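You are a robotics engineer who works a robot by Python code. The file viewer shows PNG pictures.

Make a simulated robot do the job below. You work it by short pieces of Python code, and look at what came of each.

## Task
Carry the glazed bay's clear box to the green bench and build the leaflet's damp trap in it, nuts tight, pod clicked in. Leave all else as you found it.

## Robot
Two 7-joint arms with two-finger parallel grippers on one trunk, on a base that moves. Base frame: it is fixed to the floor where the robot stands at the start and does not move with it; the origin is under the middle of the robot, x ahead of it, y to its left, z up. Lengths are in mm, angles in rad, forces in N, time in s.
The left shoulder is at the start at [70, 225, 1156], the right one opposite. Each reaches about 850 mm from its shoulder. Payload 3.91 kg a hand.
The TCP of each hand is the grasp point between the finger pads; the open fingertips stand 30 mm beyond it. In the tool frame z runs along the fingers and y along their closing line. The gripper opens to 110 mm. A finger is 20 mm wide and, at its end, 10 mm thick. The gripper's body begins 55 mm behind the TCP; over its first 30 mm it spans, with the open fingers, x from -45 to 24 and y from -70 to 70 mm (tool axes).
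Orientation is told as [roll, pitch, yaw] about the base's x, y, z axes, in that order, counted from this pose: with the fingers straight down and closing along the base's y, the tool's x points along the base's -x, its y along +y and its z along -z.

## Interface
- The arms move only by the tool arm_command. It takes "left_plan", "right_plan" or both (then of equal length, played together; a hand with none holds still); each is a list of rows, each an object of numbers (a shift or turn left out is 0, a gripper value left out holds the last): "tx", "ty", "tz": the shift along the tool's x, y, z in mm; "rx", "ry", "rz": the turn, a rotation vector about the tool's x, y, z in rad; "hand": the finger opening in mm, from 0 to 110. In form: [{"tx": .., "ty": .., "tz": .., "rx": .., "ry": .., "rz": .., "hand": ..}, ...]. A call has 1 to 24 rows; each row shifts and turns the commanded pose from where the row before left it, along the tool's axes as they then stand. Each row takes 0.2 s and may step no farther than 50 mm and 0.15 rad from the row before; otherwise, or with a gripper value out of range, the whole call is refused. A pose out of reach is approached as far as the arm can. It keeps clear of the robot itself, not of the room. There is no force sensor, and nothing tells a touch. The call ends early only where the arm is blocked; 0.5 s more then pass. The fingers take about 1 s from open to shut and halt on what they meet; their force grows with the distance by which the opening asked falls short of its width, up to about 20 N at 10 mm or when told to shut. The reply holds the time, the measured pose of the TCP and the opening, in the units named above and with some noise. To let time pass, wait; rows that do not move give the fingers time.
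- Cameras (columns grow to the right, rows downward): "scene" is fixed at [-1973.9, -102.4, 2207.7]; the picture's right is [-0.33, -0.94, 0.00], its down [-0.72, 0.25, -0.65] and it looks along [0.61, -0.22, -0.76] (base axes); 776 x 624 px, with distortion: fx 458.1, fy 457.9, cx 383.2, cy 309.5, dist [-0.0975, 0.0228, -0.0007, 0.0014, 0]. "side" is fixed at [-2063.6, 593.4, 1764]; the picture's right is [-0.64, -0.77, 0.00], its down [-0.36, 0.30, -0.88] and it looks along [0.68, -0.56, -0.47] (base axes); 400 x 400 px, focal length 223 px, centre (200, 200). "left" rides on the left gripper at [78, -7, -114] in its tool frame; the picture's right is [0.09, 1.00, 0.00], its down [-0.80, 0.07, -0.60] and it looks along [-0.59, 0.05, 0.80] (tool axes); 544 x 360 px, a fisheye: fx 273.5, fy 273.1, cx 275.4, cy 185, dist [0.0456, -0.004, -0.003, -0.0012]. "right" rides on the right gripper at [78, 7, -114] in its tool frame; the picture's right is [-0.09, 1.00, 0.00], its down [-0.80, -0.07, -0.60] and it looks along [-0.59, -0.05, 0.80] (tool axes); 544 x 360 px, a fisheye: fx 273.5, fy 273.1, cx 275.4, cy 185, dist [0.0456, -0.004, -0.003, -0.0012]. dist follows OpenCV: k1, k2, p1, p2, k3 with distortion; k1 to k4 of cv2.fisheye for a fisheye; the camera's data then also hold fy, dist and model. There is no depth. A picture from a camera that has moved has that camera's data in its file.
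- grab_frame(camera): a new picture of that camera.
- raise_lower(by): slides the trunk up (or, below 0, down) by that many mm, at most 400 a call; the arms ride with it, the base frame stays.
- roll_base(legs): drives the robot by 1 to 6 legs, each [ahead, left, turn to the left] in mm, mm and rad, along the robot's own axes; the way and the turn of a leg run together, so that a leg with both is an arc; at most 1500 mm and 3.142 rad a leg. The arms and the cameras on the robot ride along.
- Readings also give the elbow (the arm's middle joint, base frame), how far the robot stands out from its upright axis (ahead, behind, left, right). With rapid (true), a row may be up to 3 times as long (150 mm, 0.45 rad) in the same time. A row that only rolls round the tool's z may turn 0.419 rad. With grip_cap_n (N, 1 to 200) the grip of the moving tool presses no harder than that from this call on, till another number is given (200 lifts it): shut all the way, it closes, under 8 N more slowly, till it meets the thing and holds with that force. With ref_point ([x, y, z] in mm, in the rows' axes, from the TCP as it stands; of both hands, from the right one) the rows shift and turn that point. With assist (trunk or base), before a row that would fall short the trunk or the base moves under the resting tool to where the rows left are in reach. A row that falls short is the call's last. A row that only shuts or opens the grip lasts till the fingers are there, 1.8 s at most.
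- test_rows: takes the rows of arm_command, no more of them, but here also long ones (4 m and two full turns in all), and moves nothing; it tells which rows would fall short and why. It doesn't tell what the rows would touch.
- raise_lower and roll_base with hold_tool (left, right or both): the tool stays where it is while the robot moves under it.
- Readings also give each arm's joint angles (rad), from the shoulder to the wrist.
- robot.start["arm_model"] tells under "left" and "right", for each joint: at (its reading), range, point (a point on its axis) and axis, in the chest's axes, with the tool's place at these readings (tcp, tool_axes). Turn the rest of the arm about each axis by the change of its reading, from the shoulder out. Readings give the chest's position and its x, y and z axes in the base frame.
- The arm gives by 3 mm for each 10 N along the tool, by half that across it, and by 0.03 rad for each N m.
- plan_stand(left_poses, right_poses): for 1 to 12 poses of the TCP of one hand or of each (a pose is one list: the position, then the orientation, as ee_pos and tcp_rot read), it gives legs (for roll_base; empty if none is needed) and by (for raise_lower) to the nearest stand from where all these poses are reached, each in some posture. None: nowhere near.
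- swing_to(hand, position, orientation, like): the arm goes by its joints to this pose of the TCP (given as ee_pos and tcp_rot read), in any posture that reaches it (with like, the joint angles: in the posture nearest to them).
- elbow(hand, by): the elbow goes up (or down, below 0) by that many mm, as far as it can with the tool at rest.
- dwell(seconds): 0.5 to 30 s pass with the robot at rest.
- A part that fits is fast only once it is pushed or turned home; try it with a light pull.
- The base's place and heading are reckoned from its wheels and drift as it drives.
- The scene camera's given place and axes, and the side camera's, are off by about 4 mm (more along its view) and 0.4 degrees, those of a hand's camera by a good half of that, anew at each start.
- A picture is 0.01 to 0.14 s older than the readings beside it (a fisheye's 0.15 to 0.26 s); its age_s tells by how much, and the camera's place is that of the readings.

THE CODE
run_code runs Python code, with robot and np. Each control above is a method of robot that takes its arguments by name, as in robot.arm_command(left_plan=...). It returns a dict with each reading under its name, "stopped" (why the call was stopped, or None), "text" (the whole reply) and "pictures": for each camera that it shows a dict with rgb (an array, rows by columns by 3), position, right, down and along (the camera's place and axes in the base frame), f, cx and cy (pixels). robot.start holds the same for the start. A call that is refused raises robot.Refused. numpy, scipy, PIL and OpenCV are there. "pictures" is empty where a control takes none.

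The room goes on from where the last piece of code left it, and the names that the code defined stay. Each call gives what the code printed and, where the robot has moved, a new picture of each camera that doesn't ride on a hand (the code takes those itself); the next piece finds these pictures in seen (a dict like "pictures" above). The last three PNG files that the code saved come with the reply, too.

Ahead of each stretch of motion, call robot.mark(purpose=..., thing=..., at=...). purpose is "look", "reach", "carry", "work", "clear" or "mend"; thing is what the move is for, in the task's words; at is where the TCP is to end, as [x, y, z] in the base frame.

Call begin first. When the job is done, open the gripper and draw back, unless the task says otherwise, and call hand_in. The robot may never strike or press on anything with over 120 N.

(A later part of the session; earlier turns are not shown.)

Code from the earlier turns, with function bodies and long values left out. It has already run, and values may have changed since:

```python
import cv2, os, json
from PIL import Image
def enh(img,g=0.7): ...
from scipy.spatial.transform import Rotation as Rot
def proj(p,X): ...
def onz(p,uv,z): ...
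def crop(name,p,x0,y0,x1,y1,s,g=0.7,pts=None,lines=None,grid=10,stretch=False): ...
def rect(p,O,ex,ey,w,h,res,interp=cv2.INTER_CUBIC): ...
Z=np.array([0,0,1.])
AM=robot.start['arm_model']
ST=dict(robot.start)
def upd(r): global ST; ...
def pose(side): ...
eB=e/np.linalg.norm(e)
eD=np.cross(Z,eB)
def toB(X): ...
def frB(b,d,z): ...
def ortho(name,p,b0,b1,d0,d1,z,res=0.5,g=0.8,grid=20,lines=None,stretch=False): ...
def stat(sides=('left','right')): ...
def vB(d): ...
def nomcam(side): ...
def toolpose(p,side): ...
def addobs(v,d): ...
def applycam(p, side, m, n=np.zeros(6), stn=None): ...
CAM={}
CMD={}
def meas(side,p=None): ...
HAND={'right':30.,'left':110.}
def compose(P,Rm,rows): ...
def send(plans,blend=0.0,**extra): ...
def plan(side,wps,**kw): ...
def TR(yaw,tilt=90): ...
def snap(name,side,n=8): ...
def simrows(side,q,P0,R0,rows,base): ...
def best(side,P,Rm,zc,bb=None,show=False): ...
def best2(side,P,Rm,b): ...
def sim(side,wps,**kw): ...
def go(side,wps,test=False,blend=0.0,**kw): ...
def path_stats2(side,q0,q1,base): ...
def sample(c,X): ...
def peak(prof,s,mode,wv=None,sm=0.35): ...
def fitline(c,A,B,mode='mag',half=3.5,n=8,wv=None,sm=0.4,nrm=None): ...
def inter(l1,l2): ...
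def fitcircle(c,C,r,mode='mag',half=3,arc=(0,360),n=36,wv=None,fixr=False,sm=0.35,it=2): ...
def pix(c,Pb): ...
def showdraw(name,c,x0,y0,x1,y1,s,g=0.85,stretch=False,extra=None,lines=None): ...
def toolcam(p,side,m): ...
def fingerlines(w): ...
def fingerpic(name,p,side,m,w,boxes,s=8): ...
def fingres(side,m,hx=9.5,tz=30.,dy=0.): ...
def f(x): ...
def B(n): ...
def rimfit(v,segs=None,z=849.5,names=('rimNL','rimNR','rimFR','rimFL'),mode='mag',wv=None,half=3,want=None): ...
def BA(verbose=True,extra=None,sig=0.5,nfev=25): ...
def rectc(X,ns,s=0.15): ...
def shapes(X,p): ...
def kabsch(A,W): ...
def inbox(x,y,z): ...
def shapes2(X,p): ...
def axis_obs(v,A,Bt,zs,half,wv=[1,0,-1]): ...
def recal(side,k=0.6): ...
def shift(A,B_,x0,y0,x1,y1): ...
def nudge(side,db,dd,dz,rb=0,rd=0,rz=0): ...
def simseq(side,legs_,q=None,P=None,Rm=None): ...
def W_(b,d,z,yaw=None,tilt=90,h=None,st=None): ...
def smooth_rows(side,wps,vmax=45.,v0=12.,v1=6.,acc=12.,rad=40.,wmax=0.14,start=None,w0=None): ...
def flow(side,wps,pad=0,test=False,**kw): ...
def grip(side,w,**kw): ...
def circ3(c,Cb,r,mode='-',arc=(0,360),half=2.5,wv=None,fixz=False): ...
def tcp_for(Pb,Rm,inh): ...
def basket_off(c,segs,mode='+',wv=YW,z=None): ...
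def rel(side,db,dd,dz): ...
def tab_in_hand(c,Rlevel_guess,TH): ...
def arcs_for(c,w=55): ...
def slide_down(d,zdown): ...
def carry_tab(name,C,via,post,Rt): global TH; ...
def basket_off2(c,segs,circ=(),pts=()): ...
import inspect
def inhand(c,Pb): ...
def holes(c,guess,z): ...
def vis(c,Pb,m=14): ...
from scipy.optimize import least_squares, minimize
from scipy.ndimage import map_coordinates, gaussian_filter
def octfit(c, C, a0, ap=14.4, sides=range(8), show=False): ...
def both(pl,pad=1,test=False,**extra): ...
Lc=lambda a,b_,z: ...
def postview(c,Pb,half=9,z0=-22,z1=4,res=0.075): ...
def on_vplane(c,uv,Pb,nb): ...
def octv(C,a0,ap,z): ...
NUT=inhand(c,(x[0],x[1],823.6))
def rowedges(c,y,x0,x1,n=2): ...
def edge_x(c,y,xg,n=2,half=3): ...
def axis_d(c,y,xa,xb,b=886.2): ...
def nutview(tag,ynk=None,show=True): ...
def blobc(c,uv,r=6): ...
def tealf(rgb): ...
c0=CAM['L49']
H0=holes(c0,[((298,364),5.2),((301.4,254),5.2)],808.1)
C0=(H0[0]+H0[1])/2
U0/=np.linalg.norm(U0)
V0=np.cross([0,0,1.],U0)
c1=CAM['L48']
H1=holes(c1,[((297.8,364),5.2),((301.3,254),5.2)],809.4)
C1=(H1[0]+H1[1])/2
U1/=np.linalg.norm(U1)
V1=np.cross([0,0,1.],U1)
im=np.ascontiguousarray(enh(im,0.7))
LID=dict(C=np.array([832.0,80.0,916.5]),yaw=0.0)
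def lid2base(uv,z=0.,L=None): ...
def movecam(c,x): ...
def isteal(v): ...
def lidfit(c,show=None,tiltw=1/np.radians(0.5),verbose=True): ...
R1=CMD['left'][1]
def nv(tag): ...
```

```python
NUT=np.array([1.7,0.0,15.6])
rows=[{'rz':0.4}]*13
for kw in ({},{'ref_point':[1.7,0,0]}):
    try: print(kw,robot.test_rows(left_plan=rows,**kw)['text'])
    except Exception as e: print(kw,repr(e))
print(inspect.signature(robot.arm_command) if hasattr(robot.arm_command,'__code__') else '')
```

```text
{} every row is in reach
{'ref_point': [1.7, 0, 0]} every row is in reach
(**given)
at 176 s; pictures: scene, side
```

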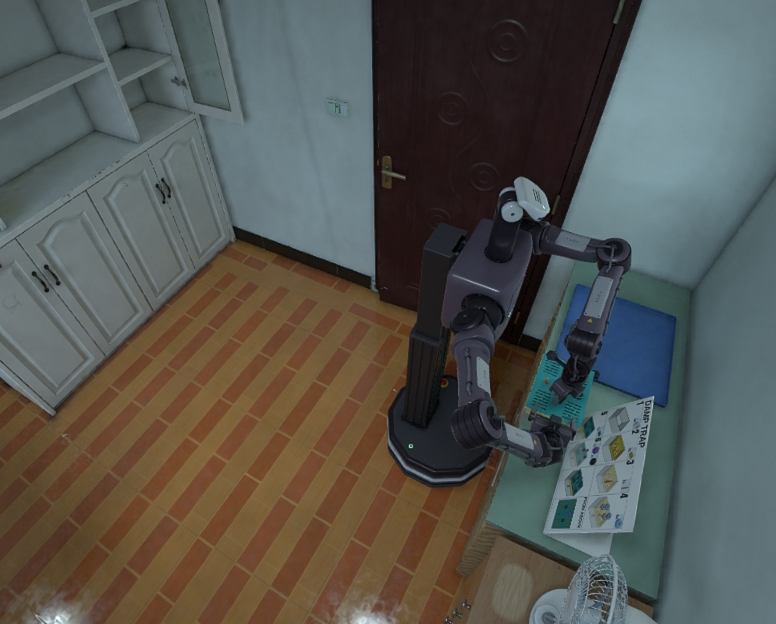

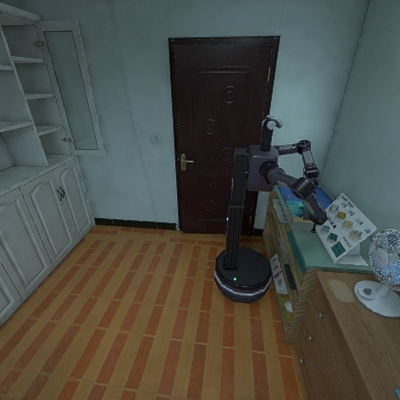

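```python
def roll(deg,ref=None,step=0.38,pad=1,ease=True,**kw):
    a=np.radians(deg); n=max(1,int(np.ceil(abs(a)/step+(0.8 if ease else 0)))); w=np.ones(n)
    if ease and n>=3: w[0]=w[-1]=0.6
    w=w/w.sum()*a; rows=[{'rz':float(v)} for v in w]+[{'tx':0.}]*pad
    ex=dict(kw)
    if ref is not None: ex['ref_point']=[float(ref[0]),float(ref[1]),0.0]
    t=robot.test_rows(left_plan=rows)['text']
    if not t.startswith('every row'): print(t); raise RuntimeError('not in reach')
    P,Rm=CMD['left']; r=upd(robot.arm_command(left_plan=rows,**ex))
    R2=Rm@Rot.from_rotvec([0,0,a]).as_matrix(); rf=np.array([ref[0],ref[1],0.]) if ref is not None else np.zeros(3)
    CMD['left']=(P+Rm@rf-R2@rf,R2)
    if r['stopped']: print(r['text']); CMD['left']=pose('left')
    Pm,Rr=meas('left'); print('roll',len(rows),'rows; err',vB(Pm-CMD['left'][0]),np.degrees(vB(Rot.from_matrix(Rr@CMD['left'][1].T).as_rotvec())),'w',ST['left_width'],'q',np.array(ST['left_joint angles']))
    return r
try:
    roll(150,ref=NUT[:2])
    q=nv('62'); stat()
except robot.Refused as e: print('refused',e)
```

```text
roll 9 rows; err [-0.19 -2.5   1.12] [-0.14 -0.06 -0.33] w 28.9 q [ 2.06 -0.23 -2.09  1.67 -0.89  0.41  0.34]
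nut top [887.39  78.36 941.51] w 28.9 yaw 179.6 q7 0.34
lidfit n 268 mad 0.08 dP [ 0.54  0.33 -0.  ] dR [0.1  0.18 1.07] bias -0.04 TCP [887.91  77.02 957.11]
cmd [887.55  79.19 956.  ] nut(lid) [887.85  78.71 941.51] gap 5.31 true-cmd rot [-0.04  0.12  0.74]
t 178.2 base [ 775.46 -295.79] -0.2 chest z 1246.1
left tcp [887.1  77.  957.2] rpy [  0.   -0.1 179.6] w 28.9 elb [ 635.   38. 1374.] q [ 2.06 -0.23 -2.09  1.67 -0.89  0.41  0.34]
right tcp [960.6  80.1 939.7] rpy [ -0.1 -63.4  90.5] w 110.0 elb [1279. -117. 1290.] q [-1.02  1.94  0.25  1.99  0.01  0.74  0.87]
at 178 s; pictures: scene, side, a.png
```

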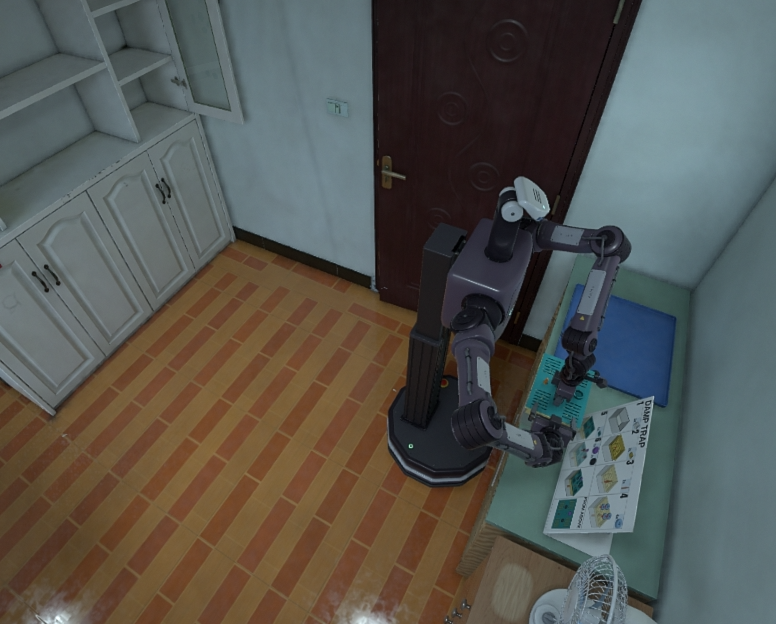

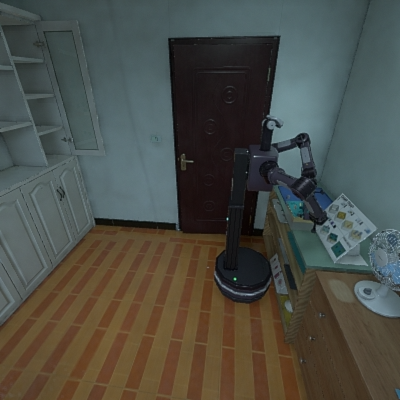

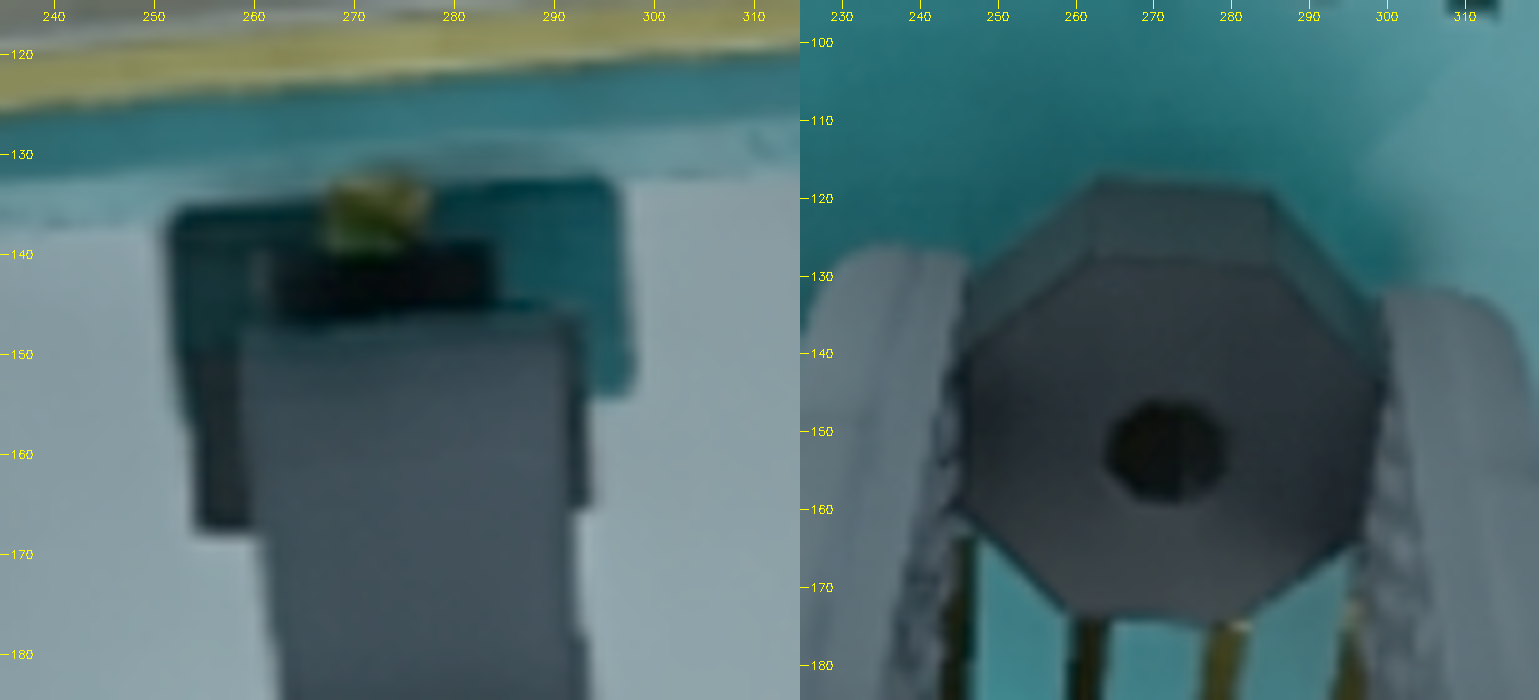

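```python
A,Bq=CAM['R61'],CAM['R62']
for nm,bx in [('door',(430,10,520,120)),('leaflet',(10,100,100,260)),('box wall R',(395,30,430,105)),('flange R',(405,100,440,130)),('flange L',(108,125,145,155)),('float',(320,125,345,165))]:
    print(nm,shift(A,Bq,*bx))
c=CAM['L62']
crop('a.png',c,0,0,544,250,2.4,g=0.8,grid=20)
ortho('b.png',c,560,1100,-40,200,800,res=0.5)
```

```text
door (1.0, array([-0.02,  0.07], dtype=float32))
leaflet (1.0, array([-0.08,  0.01], dtype=float32))
box wall R (0.99, array([-0.25,  0.82], dtype=float32))
flange R (0.999, array([-0.66,  0.01], dtype=float32))
flange L (0.994, array([-0.14, -0.03], dtype=float32))
float (0.99, array([-0.19,  0.03], dtype=float32))
at 178 s; pictures: a.png, b.png
```

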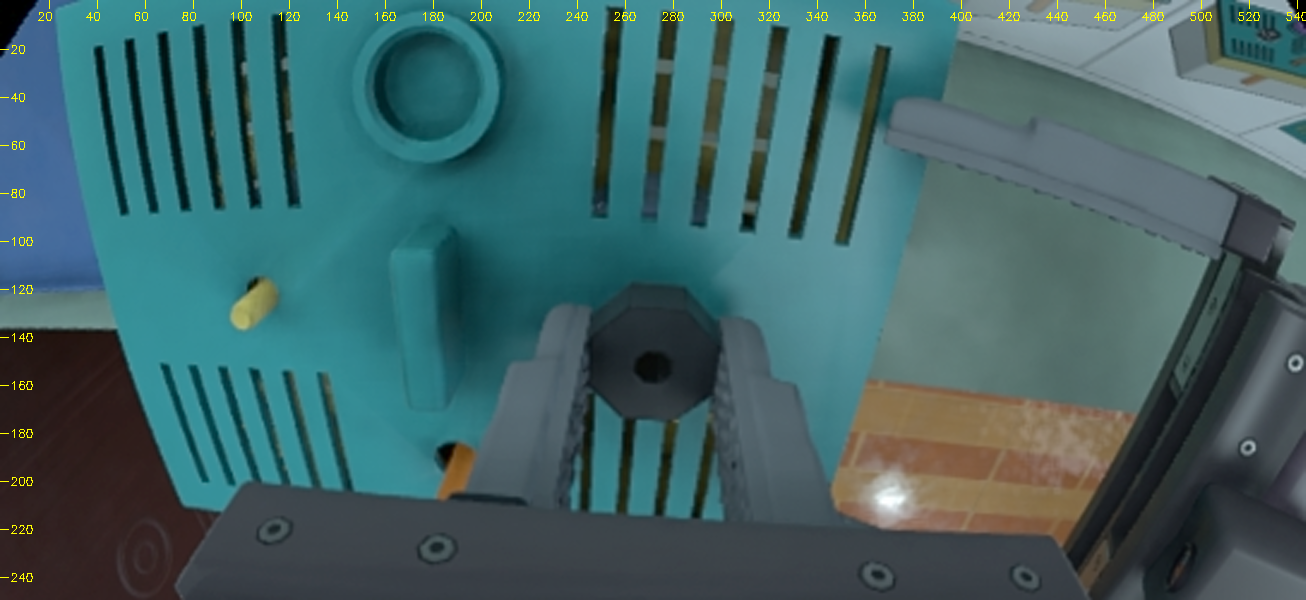

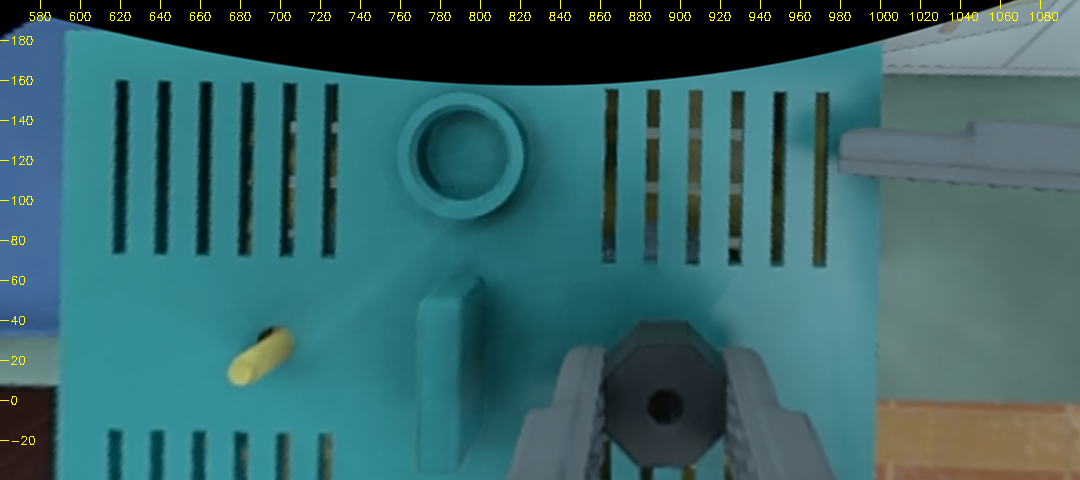

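```python
for deg in (165,210,240,255):
    n=int(np.ceil(np.radians(deg)/0.4)); print(deg,robot.test_rows(left_plan=[{'rz':float(np.radians(deg)/n)}]*n)['text'][:300])
Q=sim('left',[(CMD['left'][0],TR(y),None) for y in(-240,-300,-360,-390)])
print(Q[::3])
print(np.array(AM['left']['range']).T)
```

```text
165 every row is in reach
210 left hand would fall short: row 10 (row 10: the arm would meet the robot's body; short by 0.0 mm and 0.209 rad; another posture of the arm reaches the last pose; with assist the robot looks for a place from which the rows are in reach)
240 left hand would fall short: row 10, 11 (row 10: the arm would meet the robot's body; short by 0.0 mm and 0.349 rad; another posture of the arm reaches the last pose; with assist the robot looks for a place from which the rows are in reach)
255 left hand would fall short: row 10, 11, 12 (row 10: the arm would meet the robot's body; short by 0.0 mm and 0.262 rad; another posture of the arm reaches the last pose; with assist the robot looks for a place from which the rows are in reach)
sim 32 / 32 FAIL end [ 2.39 -0.39 -2.35  1.77 -0.33  0.54 -2.99] margin [0.58 0.01 0.22 0.74 0.6  1.46 0.01] elb [ 678.  -28. 1436.]
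[[ 2.08 -0.23 -2.11  1.67 -0.86  0.43  0.24]
 [ 2.13 -0.26 -2.15  1.69 -0.78  0.46 -0.07]
 [ 2.18 -0.29 -2.2   1.7  -0.69  0.49 -0.37]
 [ 2.24 -0.32 -2.24  1.71 -0.6   0.51 -0.66]
 [ 2.29 -0.36 -2.29  1.72 -0.5   0.54 -0.96]
 [ 2.33 -0.39 -2.32  1.73 -0.42  0.55 -1.26]
 [ 2.33 -0.39 -2.32  1.73 -0.42  0.55 -1.61]
 [ 2.33 -0.39 -2.32  1.73 -0.42  0.55 -1.96]
 [ 2.33 -0.39 -2.32  1.73 -0.42  0.55 -2.31]
 [ 2.33 -0.39 -2.32  1.73 -0.42  0.55 -2.65]
 [ 2.33 -0.39 -2.32  1.73 -0.42  0.55 -2.96]]
[[-1.15 -0.4  -2.57  0.03 -1.47 -2.01 -3.  ]
 [ 2.97  2.57  2.57  2.51  1.47  2.01  3.  ]]
at 178 s; pictures: scene, side
```

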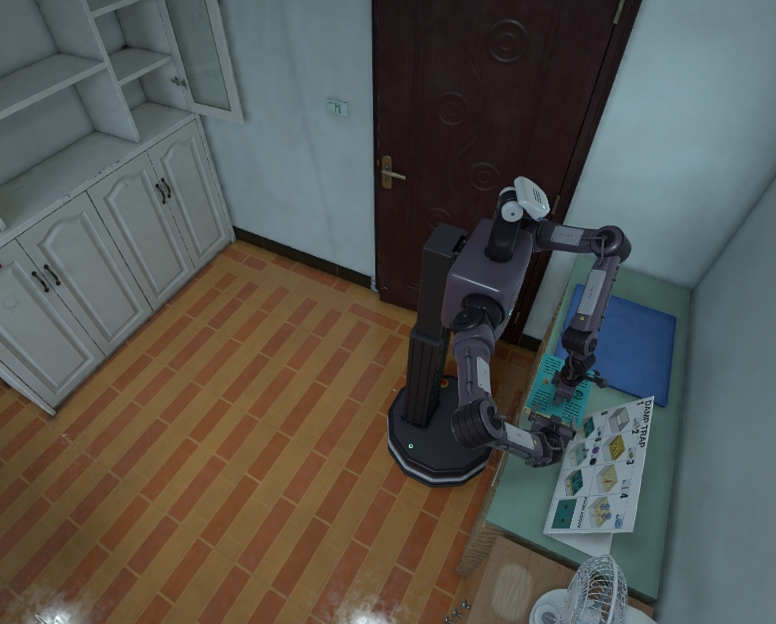

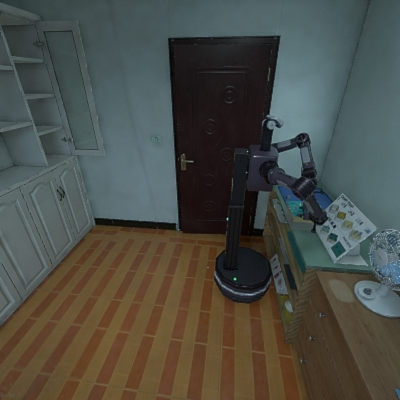

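```python
def stroke(deg,ref=(0,0),feed=0.,side=(0,0),step=0.39,pad=1,hand0=None,hand1=None,run=True,pre=None):
    """roll about the tool's z (deg>0 = clockwise from above); first and last row are short and carry the feed"""
    a=np.radians(deg); s=np.sign(a); e=min(0.145,abs(a)/2); mid=abs(a)-2*e; n=int(np.ceil(mid/step-1e-9)); w=[s*e]+[s*mid/n]*n+[s*e] if n>0 else [s*e,s*e]
    P,Rm=CMD['left']; rf=np.array([ref[0],ref[1],0.]); rows=[]; Rk=Rm
    for i,v in enumerate(w):
        row={'rz':float(v)}
        if i in(0,len(w)-1) and (feed or any(side)):
            t=Rk.T@(-Z*feed/2+(side[0]*eB+side[1]*eD)/2); row.update(tx=float(t[0]),ty=float(t[1]),tz=float(t[2]))
        rows.append(row); Rk=Rk@Rot.from_rotvec([0,0,v]).as_matrix()
    if hand0 is not None: rows=[{'hand':float(hand0)}]+rows
    if hand1 is not None: rows=rows+[{'hand':float(hand1)}]
    rows+=[{'tx':0.}]*pad
    t=robot.test_rows(left_plan=rows)['text']
    if not t.startswith('every row') or not run:
        print(len(rows),t)
        if run: raise RuntimeError('not in reach')
        return
    ex={'ref_point':[float(v) for v in rf]} if np.any(rf) else {}
    r=upd(robot.arm_command(left_plan=rows,**ex))
    CMD['left']=(P+Rm@rf-Rk@rf-Z*feed+side[0]*eB+side[1]*eD,Rk)
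    for h in(hand0,hand1):
        if h is not None: HAND['left']=float(h)
    if r['stopped']: print(r['text']); CMD['left']=pose('left')
    Pm,Rr=meas('left'); print('stroke',len(rows),'rows; err',vB(Pm-CMD['left'][0]),np.degrees(vB(Rot.from_matrix(Rr@CMD['left'][1].T).as_rotvec())),'w',ST['left_width'],'q',np.array(ST['left_joint angles']))
    return r
stroke(165,ref=NUT[:2],feed=1.0,side=(0,-1.0))
q=nv('63'); stat()
```

```text
stroke 10 rows; err [-0.86  0.87  1.65] [ 0.15  0.07 -0.27] w 28.9 q [ 2.12 -0.26 -2.15  1.68 -0.8   0.45 -2.49]
nut top [886.67  80.8  941.04] w 28.9 yaw 14.7 q7 -2.494
lidfit n 207 mad 0.09 dP [ 0.83 -1.32 -0.51] dR [ 0.11 -0.16  2.17] bias -0.06 TCP [887.09  81.08 956.14]
cmd [887.11  81.53 955.  ] nut(lid) [887.6   79.53 940.53] gap 4.34 true-cmd rot [ 0.26 -0.09  1.9 ]
t 180.3 base [ 775.52 -295.71] -0.2 chest z 1245.6
left tcp [886.4  83.1 957. ] rpy [ 0.  -0.1 14.7] w 28.9 elb [ 644.   28. 1386.] q [ 2.12 -0.26 -2.15  1.68 -0.8   0.45 -2.49]
right tcp [961.   80.2 940. ] rpy [  0.  -63.6  90.4] w 110.0 elb [1279. -119. 1286.] q [-1.02  1.94  0.24  2.    0.01  0.75  0.87]
at 180 s; pictures: scene, side, a.png
```

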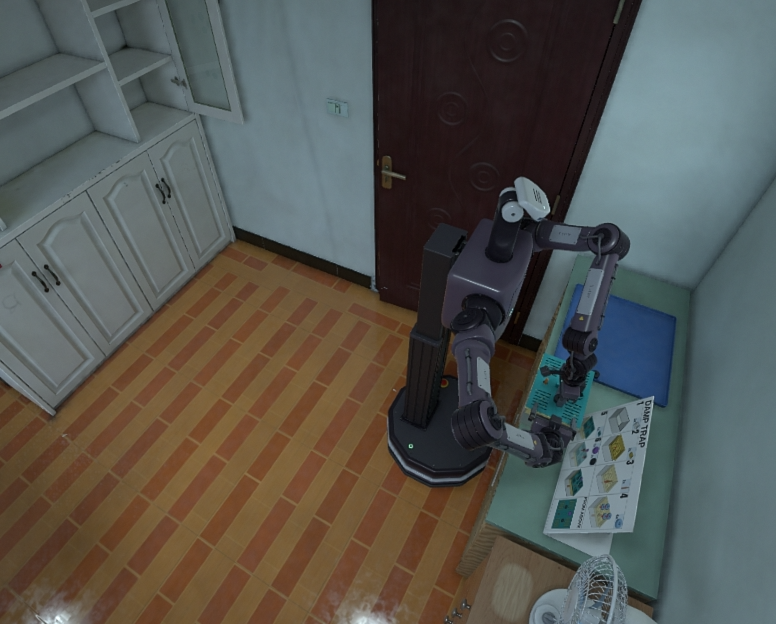

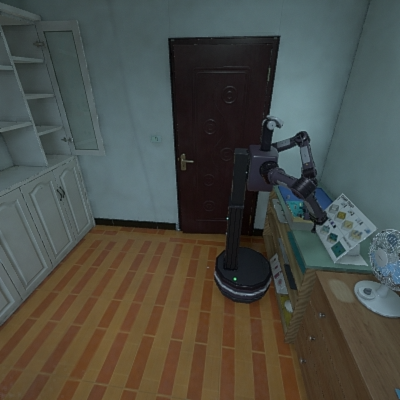

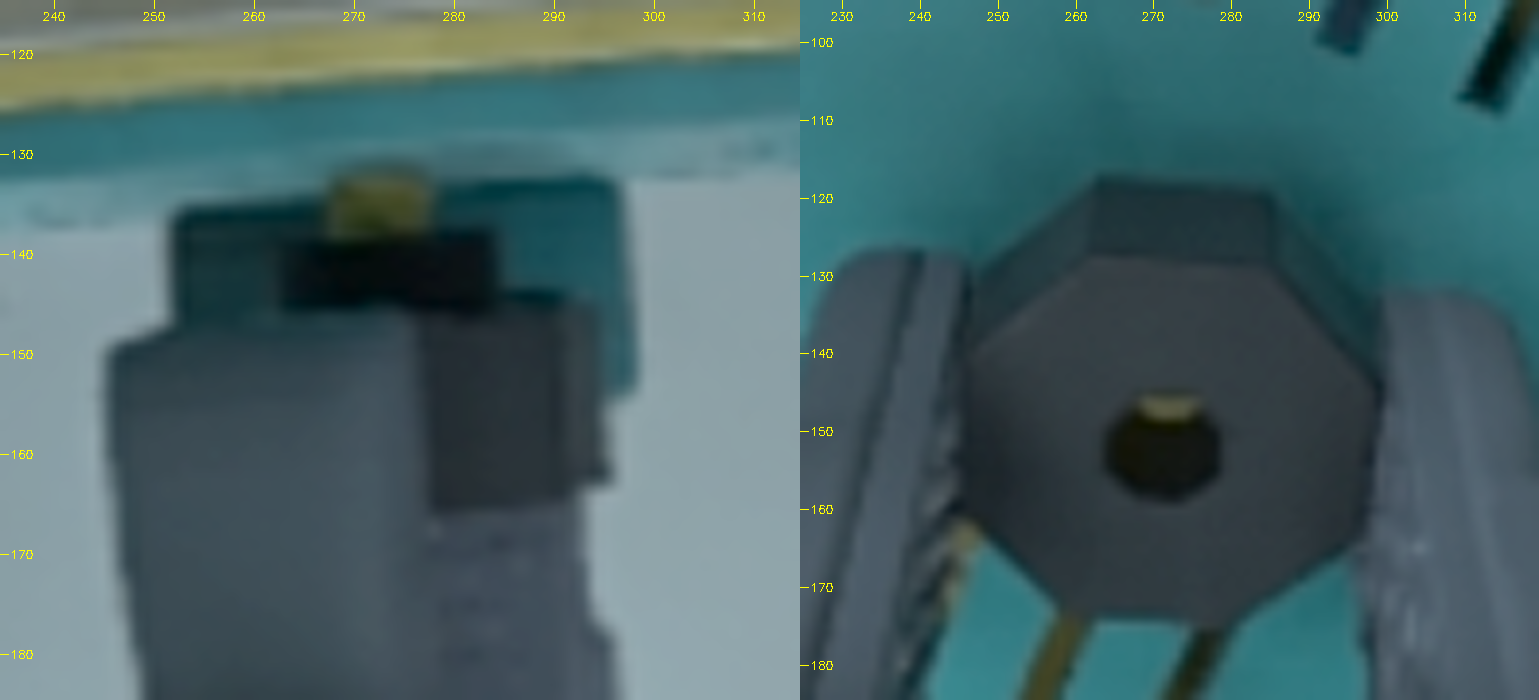

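```python
c=snap('L63b','left'); q=lidfit(c); print(c.get('age_s'))
ortho('b.png',c,560,1100,-40,260,800,res=0.5)
```

```text
lidfit n 207 mad 0.09 dP [ 0.83 -1.31 -0.51] dR [ 0.11 -0.16  2.17] bias -0.06 TCP [887.09  81.09 956.14]
0.22
at 180 s; pictures: b.png
```

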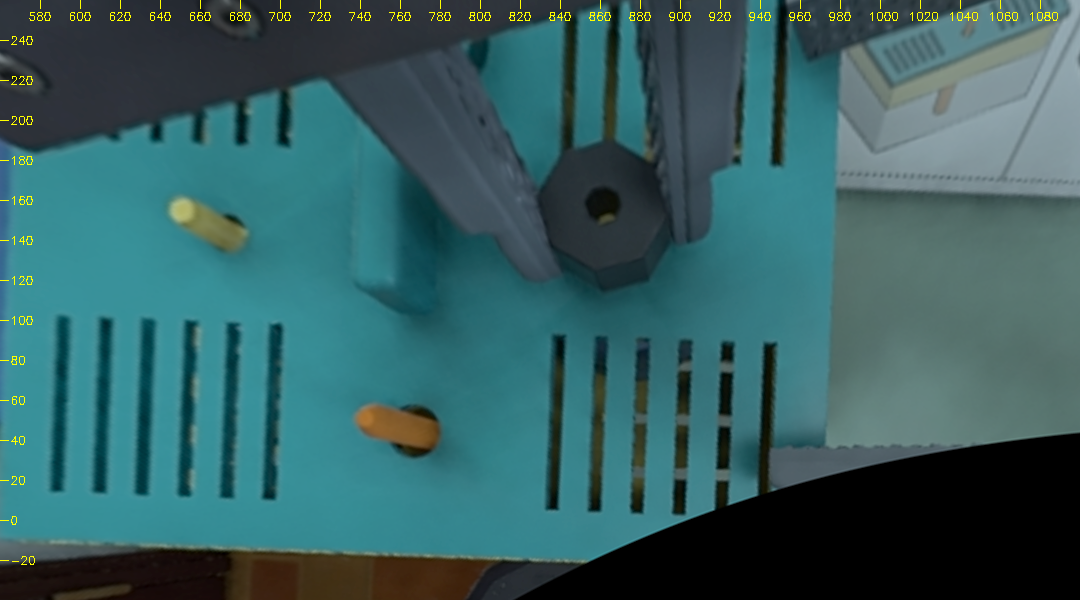

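```python
upd(robot.dwell(seconds=0.5))
c=snap('L63c','left'); q=lidfit(c); print('nut',toB(q['P']+q['R']@NUT))
```

```text
lidfit n 211 mad 0.09 dP [ 0.93 -1.2  -0.65] dR [ 0.15 -0.07 -0.17] bias -0.06 TCP [887.17  81.1  956.  ]
nut [887.62  79.54 940.39]
at 181 s; pictures: scene, side
```

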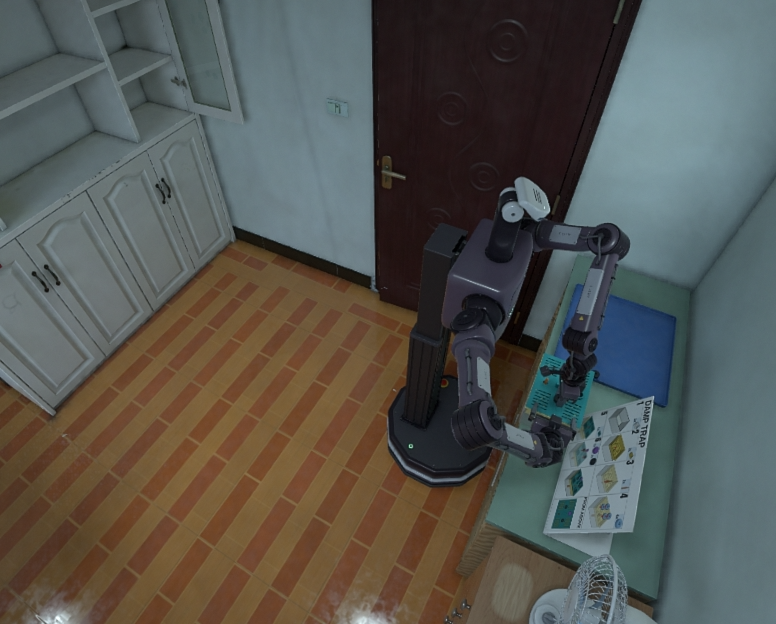

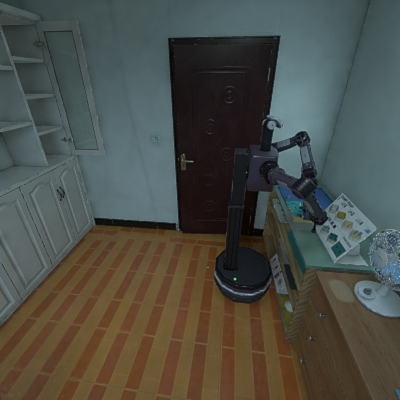

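```python
stroke(-315,side=(0.6,-1.4),hand0=42,hand1=0,pad=0,step=0.41)
c=snap('L64','left',n=4); print(octfit(c,(887,80.3,940.4),-30,sides=[0,2,4,6])[0],toB(c['P']))
stroke(315,feed=1.75,pad=2)
NUT=np.array([0.,0.,15.6])
q=nv('65'); stat()
```

```text
stroke 17 rows; err [-0.03 -0.79  0.05] [ 0.13  0.04 -0.09] w 28.9 q [ 1.75 -0.12 -1.82  1.58 -1.3   0.17  2.75]
[887.59  80.07 -26.49  14.98] [887.68  79.35 955.05]
stroke 18 rows; err [-1.3  -0.79  0.66] [ 0.13  0.16 -0.43] w 28.9 q [ 2.09 -0.25 -2.13  1.67 -0.84  0.43 -2.52]
nut top [886.37  79.38 938.31] w 28.9 yaw 14.6 q7 -2.517
lidfit n 201 mad 0.08 dP [ 1.3  -0.3  -1.13] dR [ 0.1  -0.21  0.52] bias -0.07 TCP [887.72  79.05 952.78]
cmd [887.71  80.13 953.25] nut(lid) [887.73  79.11 937.18] gap 0.98 true-cmd rot [ 0.22 -0.05  0.09]
t 189.5 base [ 775.46 -295.79] -0.2 chest z 1245.2
left tcp [886.5  78.9 954.4] rpy [ 0.1 -0.2 14.6] w 28.9 elb [ 641.   32. 1374.] q [ 2.09 -0.25 -2.13  1.67 -0.84  0.43 -2.52]
right tcp [960.8  79.7 940. ] rpy [  0.  -63.6  90.4] w 110.0 elb [1279. -119. 1286.] q [-1.01  1.94  0.24  2.    0.    0.74  0.87]
at 190 s; pictures: scene, side, a.png
```

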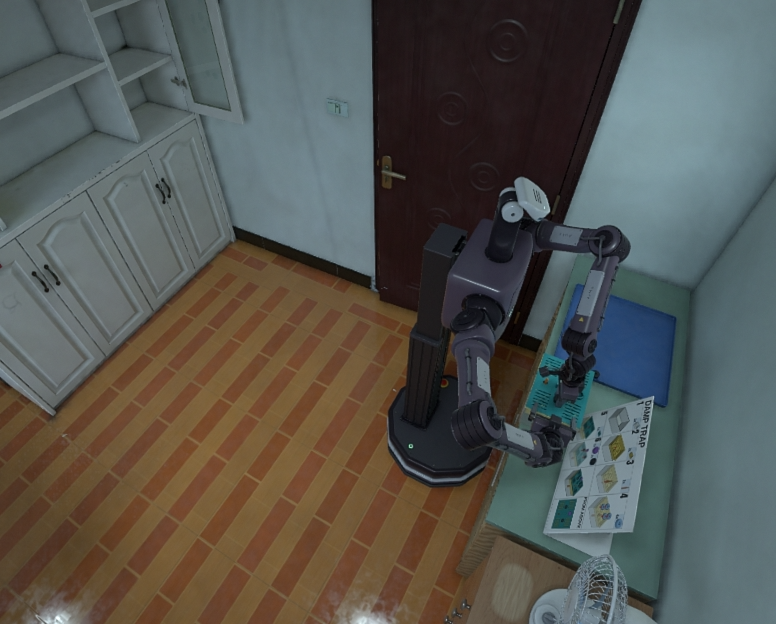

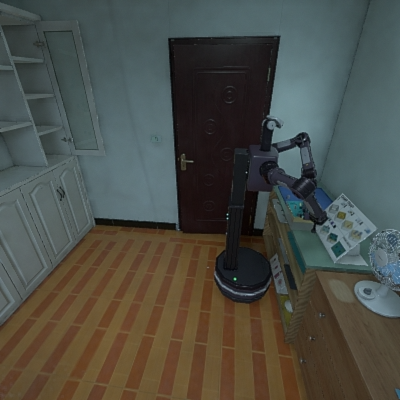

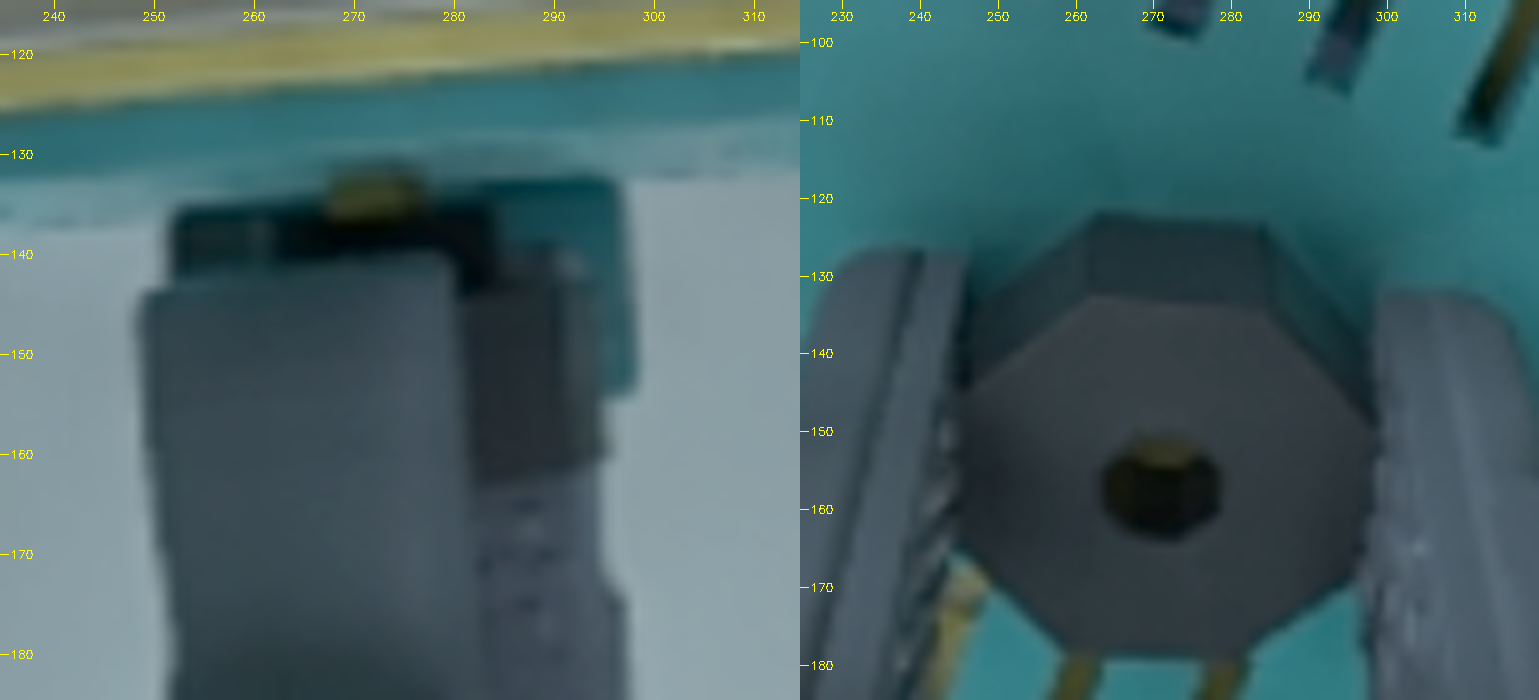

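```python
stroke(-315,feed=-0.7,hand0=42,hand1=0,pad=0,step=0.41)
stroke(315,feed=1.75,pad=2)
q=nv('66'); stat()
```

```text
stroke 17 rows; err [-0.41 -0.76 -0.86] [ 0.11  0.16 -0.12] w 28.9 q [ 1.76 -0.13 -1.85  1.58 -1.27  0.18  2.77]
stroke 18 rows; err [-0.88 -1.33 -1.47] [-0.03  0.05 -0.28] w 28.9 q [ 2.12 -0.26 -2.16  1.68 -0.79  0.45 -2.49]
nut top [886.81  78.8  935.13] w 28.9 yaw 14.7 q7 -2.487
lidfit n 196 mad 0.08 dP [0.91 0.11 0.28] dR [ 0.17 -0.11  0.14] bias -0.06 TCP [887.74  78.92 951.  ]
cmd [887.71  80.13 952.2 ] nut(lid) [887.76  78.96 935.4 ] gap -0.8 true-cmd rot [ 0.14 -0.06 -0.13]
t 198.2 base [ 775.46 -295.79] -0.2 chest z 1243.6
left tcp [886.5  79.2 950.4] rpy [ 0.   0.1 14.7] w 28.9 elb [ 644.   24. 1385.] q [ 2.12 -0.26 -2.16  1.68 -0.79  0.45 -2.49]
right tcp [960.8  80.  940. ] rpy [ -0.1 -63.5  90.4] w 110.0 elb [1282. -118. 1289.] q [-1.01  1.94  0.24  2.    0.    0.75  0.87]
at 198 s; pictures: scene, side, a.png
```

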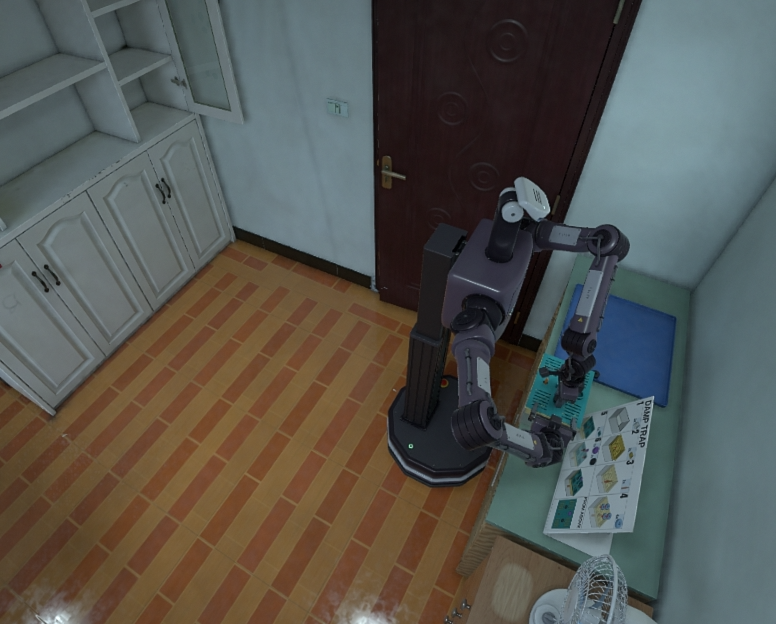

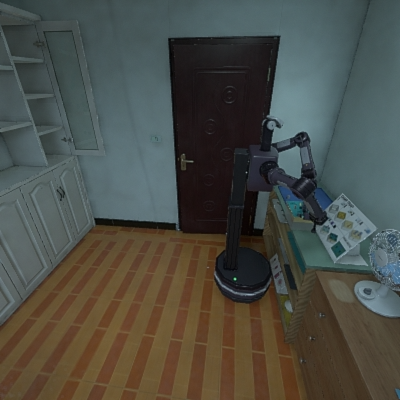

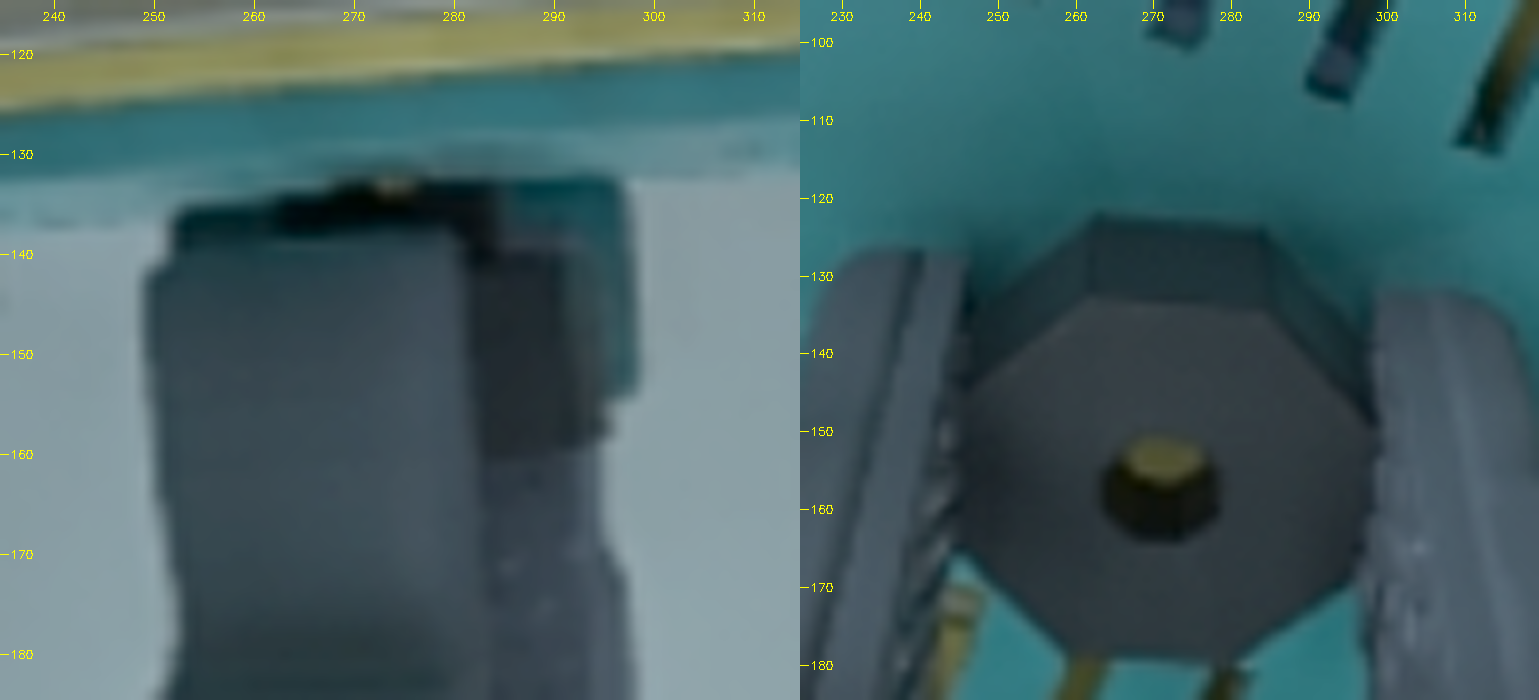

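```python
stroke(-270,feed=0,hand0=42,hand1=0,pad=0,step=0.41)
stroke(120,feed=0.7,pad=2)
q=nv('67')
print('right',toB(meas('right')[0]))
```

```text
stroke 15 rows; err [-0.32 -1.66 -0.36] [ 0.14 -0.03 -0.1 ] w 28.9 q [ 1.8  -0.13 -1.88  1.6  -1.23  0.21  2.  ]
stroke 9 rows; err [-0.46 -0.33 -0.29] [-0.1 -0.1 -0.4] w 28.9 q [ 2.06 -0.24 -2.12  1.67 -0.86  0.41  0.08]
nut top [887.28  79.77 935.61] w 28.9 yaw 164.6 q7 0.084
lidfit n 195 mad 0.07 dP [ 0.87  0.4  -0.65] dR [0.05 0.09 0.01] bias -0.05 TCP [888.13  80.2  950.55]
cmd [887.71  80.13 951.5 ] nut(lid) [888.13  80.19 934.95] gap -1.25 true-cmd rot [-0.06 -0.01 -0.39]
right [960.86  80.3  939.8 ]
at 205 s; pictures: scene, side, a.png
```

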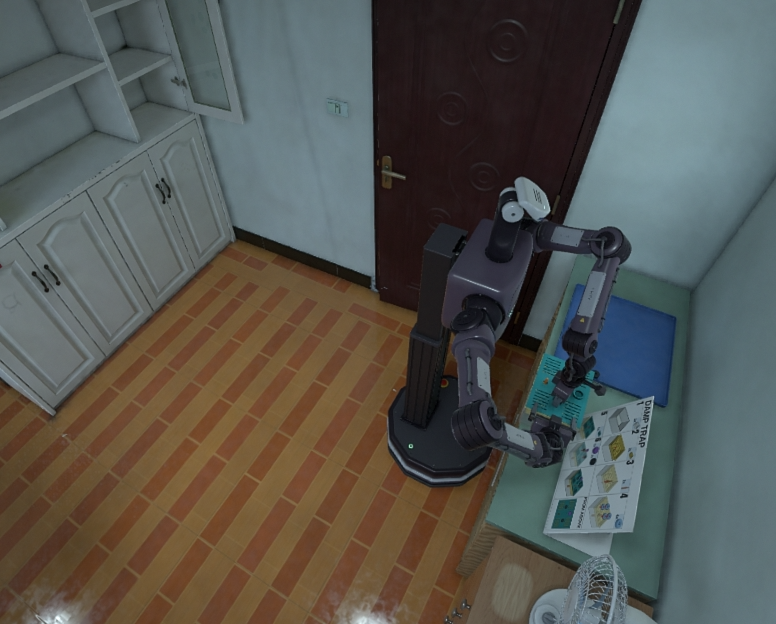

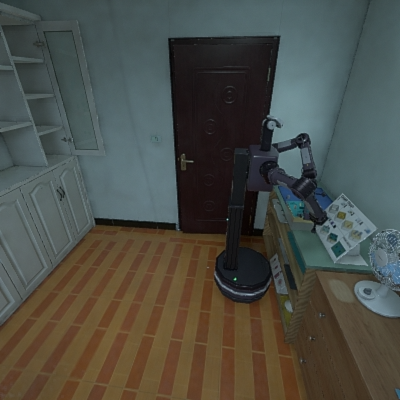

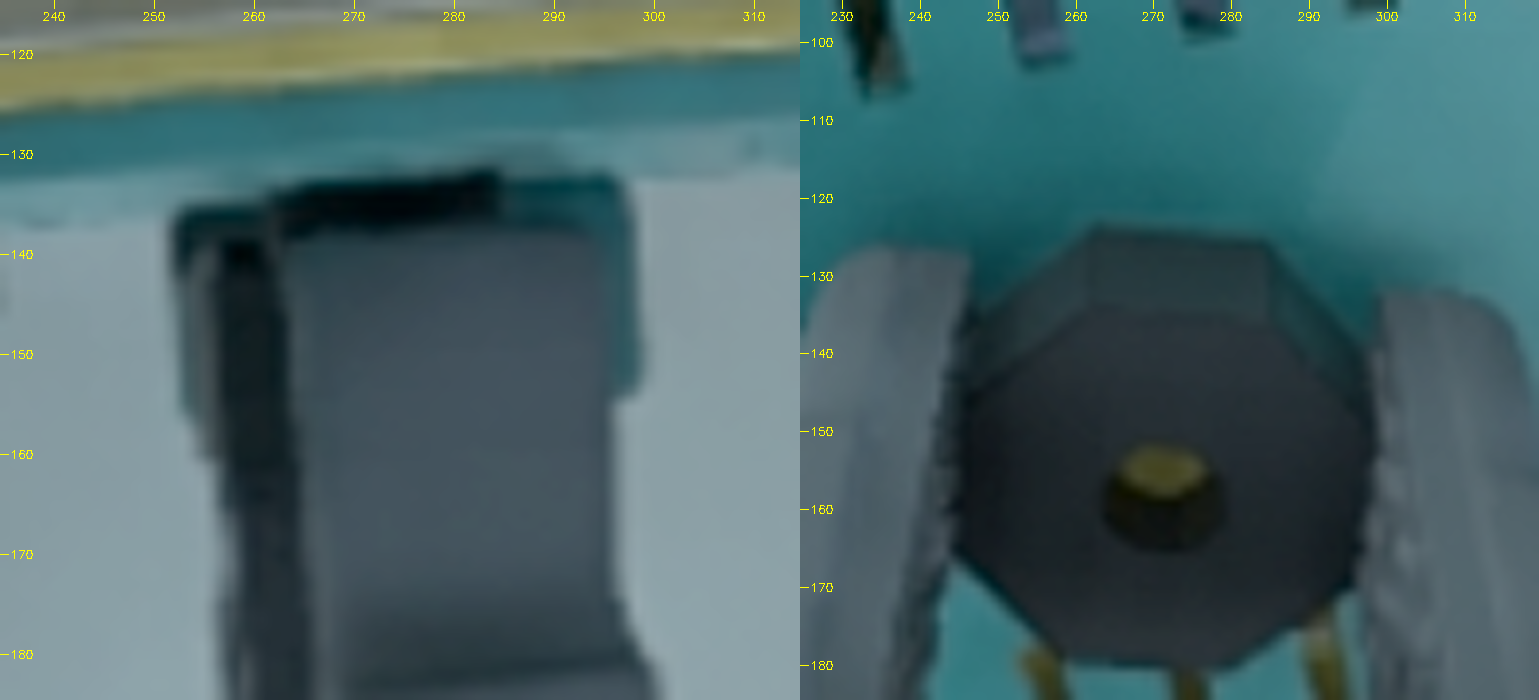

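```python
def tstep(deg,tag):
    stroke(deg,pad=2)
    c=snap('L'+tag,'left',n=4); q=lidfit(c,verbose=False); CAM['Q'+tag]=q
    e=np.degrees(vB(Rot.from_matrix(c['R']@CMD['left'][1].T).as_rotvec()))[2]; ly=-np.degrees(vB(Rot.from_matrix(q['R']@c['R'].T).as_rotvec()))[2]
    yaw=np.degrees(np.arctan2(q['R'][:,1]@eD,q['R'][:,1]@eB)); P=toB(q['P'])
    o=octfit(q,(P[0],P[1],P[2]-14.3),yaw,sides=[0,1,2,3,4,5,6,7])[0]
    print('   wrist lag',e.round(2),'lid yaw',ly.round(2),'w',ST['left_width'],'TCP',P,'nut-hand angle',((o[2]-yaw+22.5)%45-22.5).round(1),'hand yaw',yaw.round(1))
    return e,ly,ST['left_width']
for i in range(4):
    e,ly,w=tstep(16,'68%d'%i)
    if e>0.3 or abs(ly)>0.7 or w>29.3: break
c,cr=nutview('68')
```

```text
stroke 4 rows; err [-0.5  -1.27 -0.62] [-0.19 -0.09 -0.46] w 28.9 q [ 2.06 -0.24 -2.11  1.67 -0.87  0.41 -0.2 ]
   wrist lag -0.46 lid yaw -0.05 w 28.9 TCP [888.4   80.13 950.7 ] nut-hand angle 0.6 hand yaw -31.4
stroke 4 rows; err [-0.2  -1.1   0.28] [-0.17  0.04 -0.29] w 28.9 q [ 2.06 -0.23 -2.11  1.67 -0.87  0.41 -0.47]
   wrist lag -0.29 lid yaw -0.2 w 28.9 TCP [888.64  79.9  950.58] nut-hand angle -0.3 hand yaw -47.1
stroke 4 rows; err [-0.38 -1.6  -0.63] [-0.14  0.05  0.11] w 28.9 q [ 2.05 -0.23 -2.11  1.66 -0.87  0.41 -0.75]
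   wrist lag 0.11 lid yaw -0.26 w 28.9 TCP [888.74  79.62 950.5 ] nut-hand angle 0.5 hand yaw -62.6
stroke 4 rows; err [-0.58 -2.09  0.38] [-0.1   0.    0.34] w 28.8 q [ 2.06 -0.23 -2.11  1.67 -0.87  0.41 -1.02]
   wrist lag 0.34 lid yaw -0.62 w 28.8 TCP [888.81  79.44 950.34] nut-hand angle 1.2 hand yaw -78.0
nut top [887.13  78.02 936.28] w 28.8 yaw 101.3 q7 -1.025
at 209 s; pictures: scene, side, a.png
```

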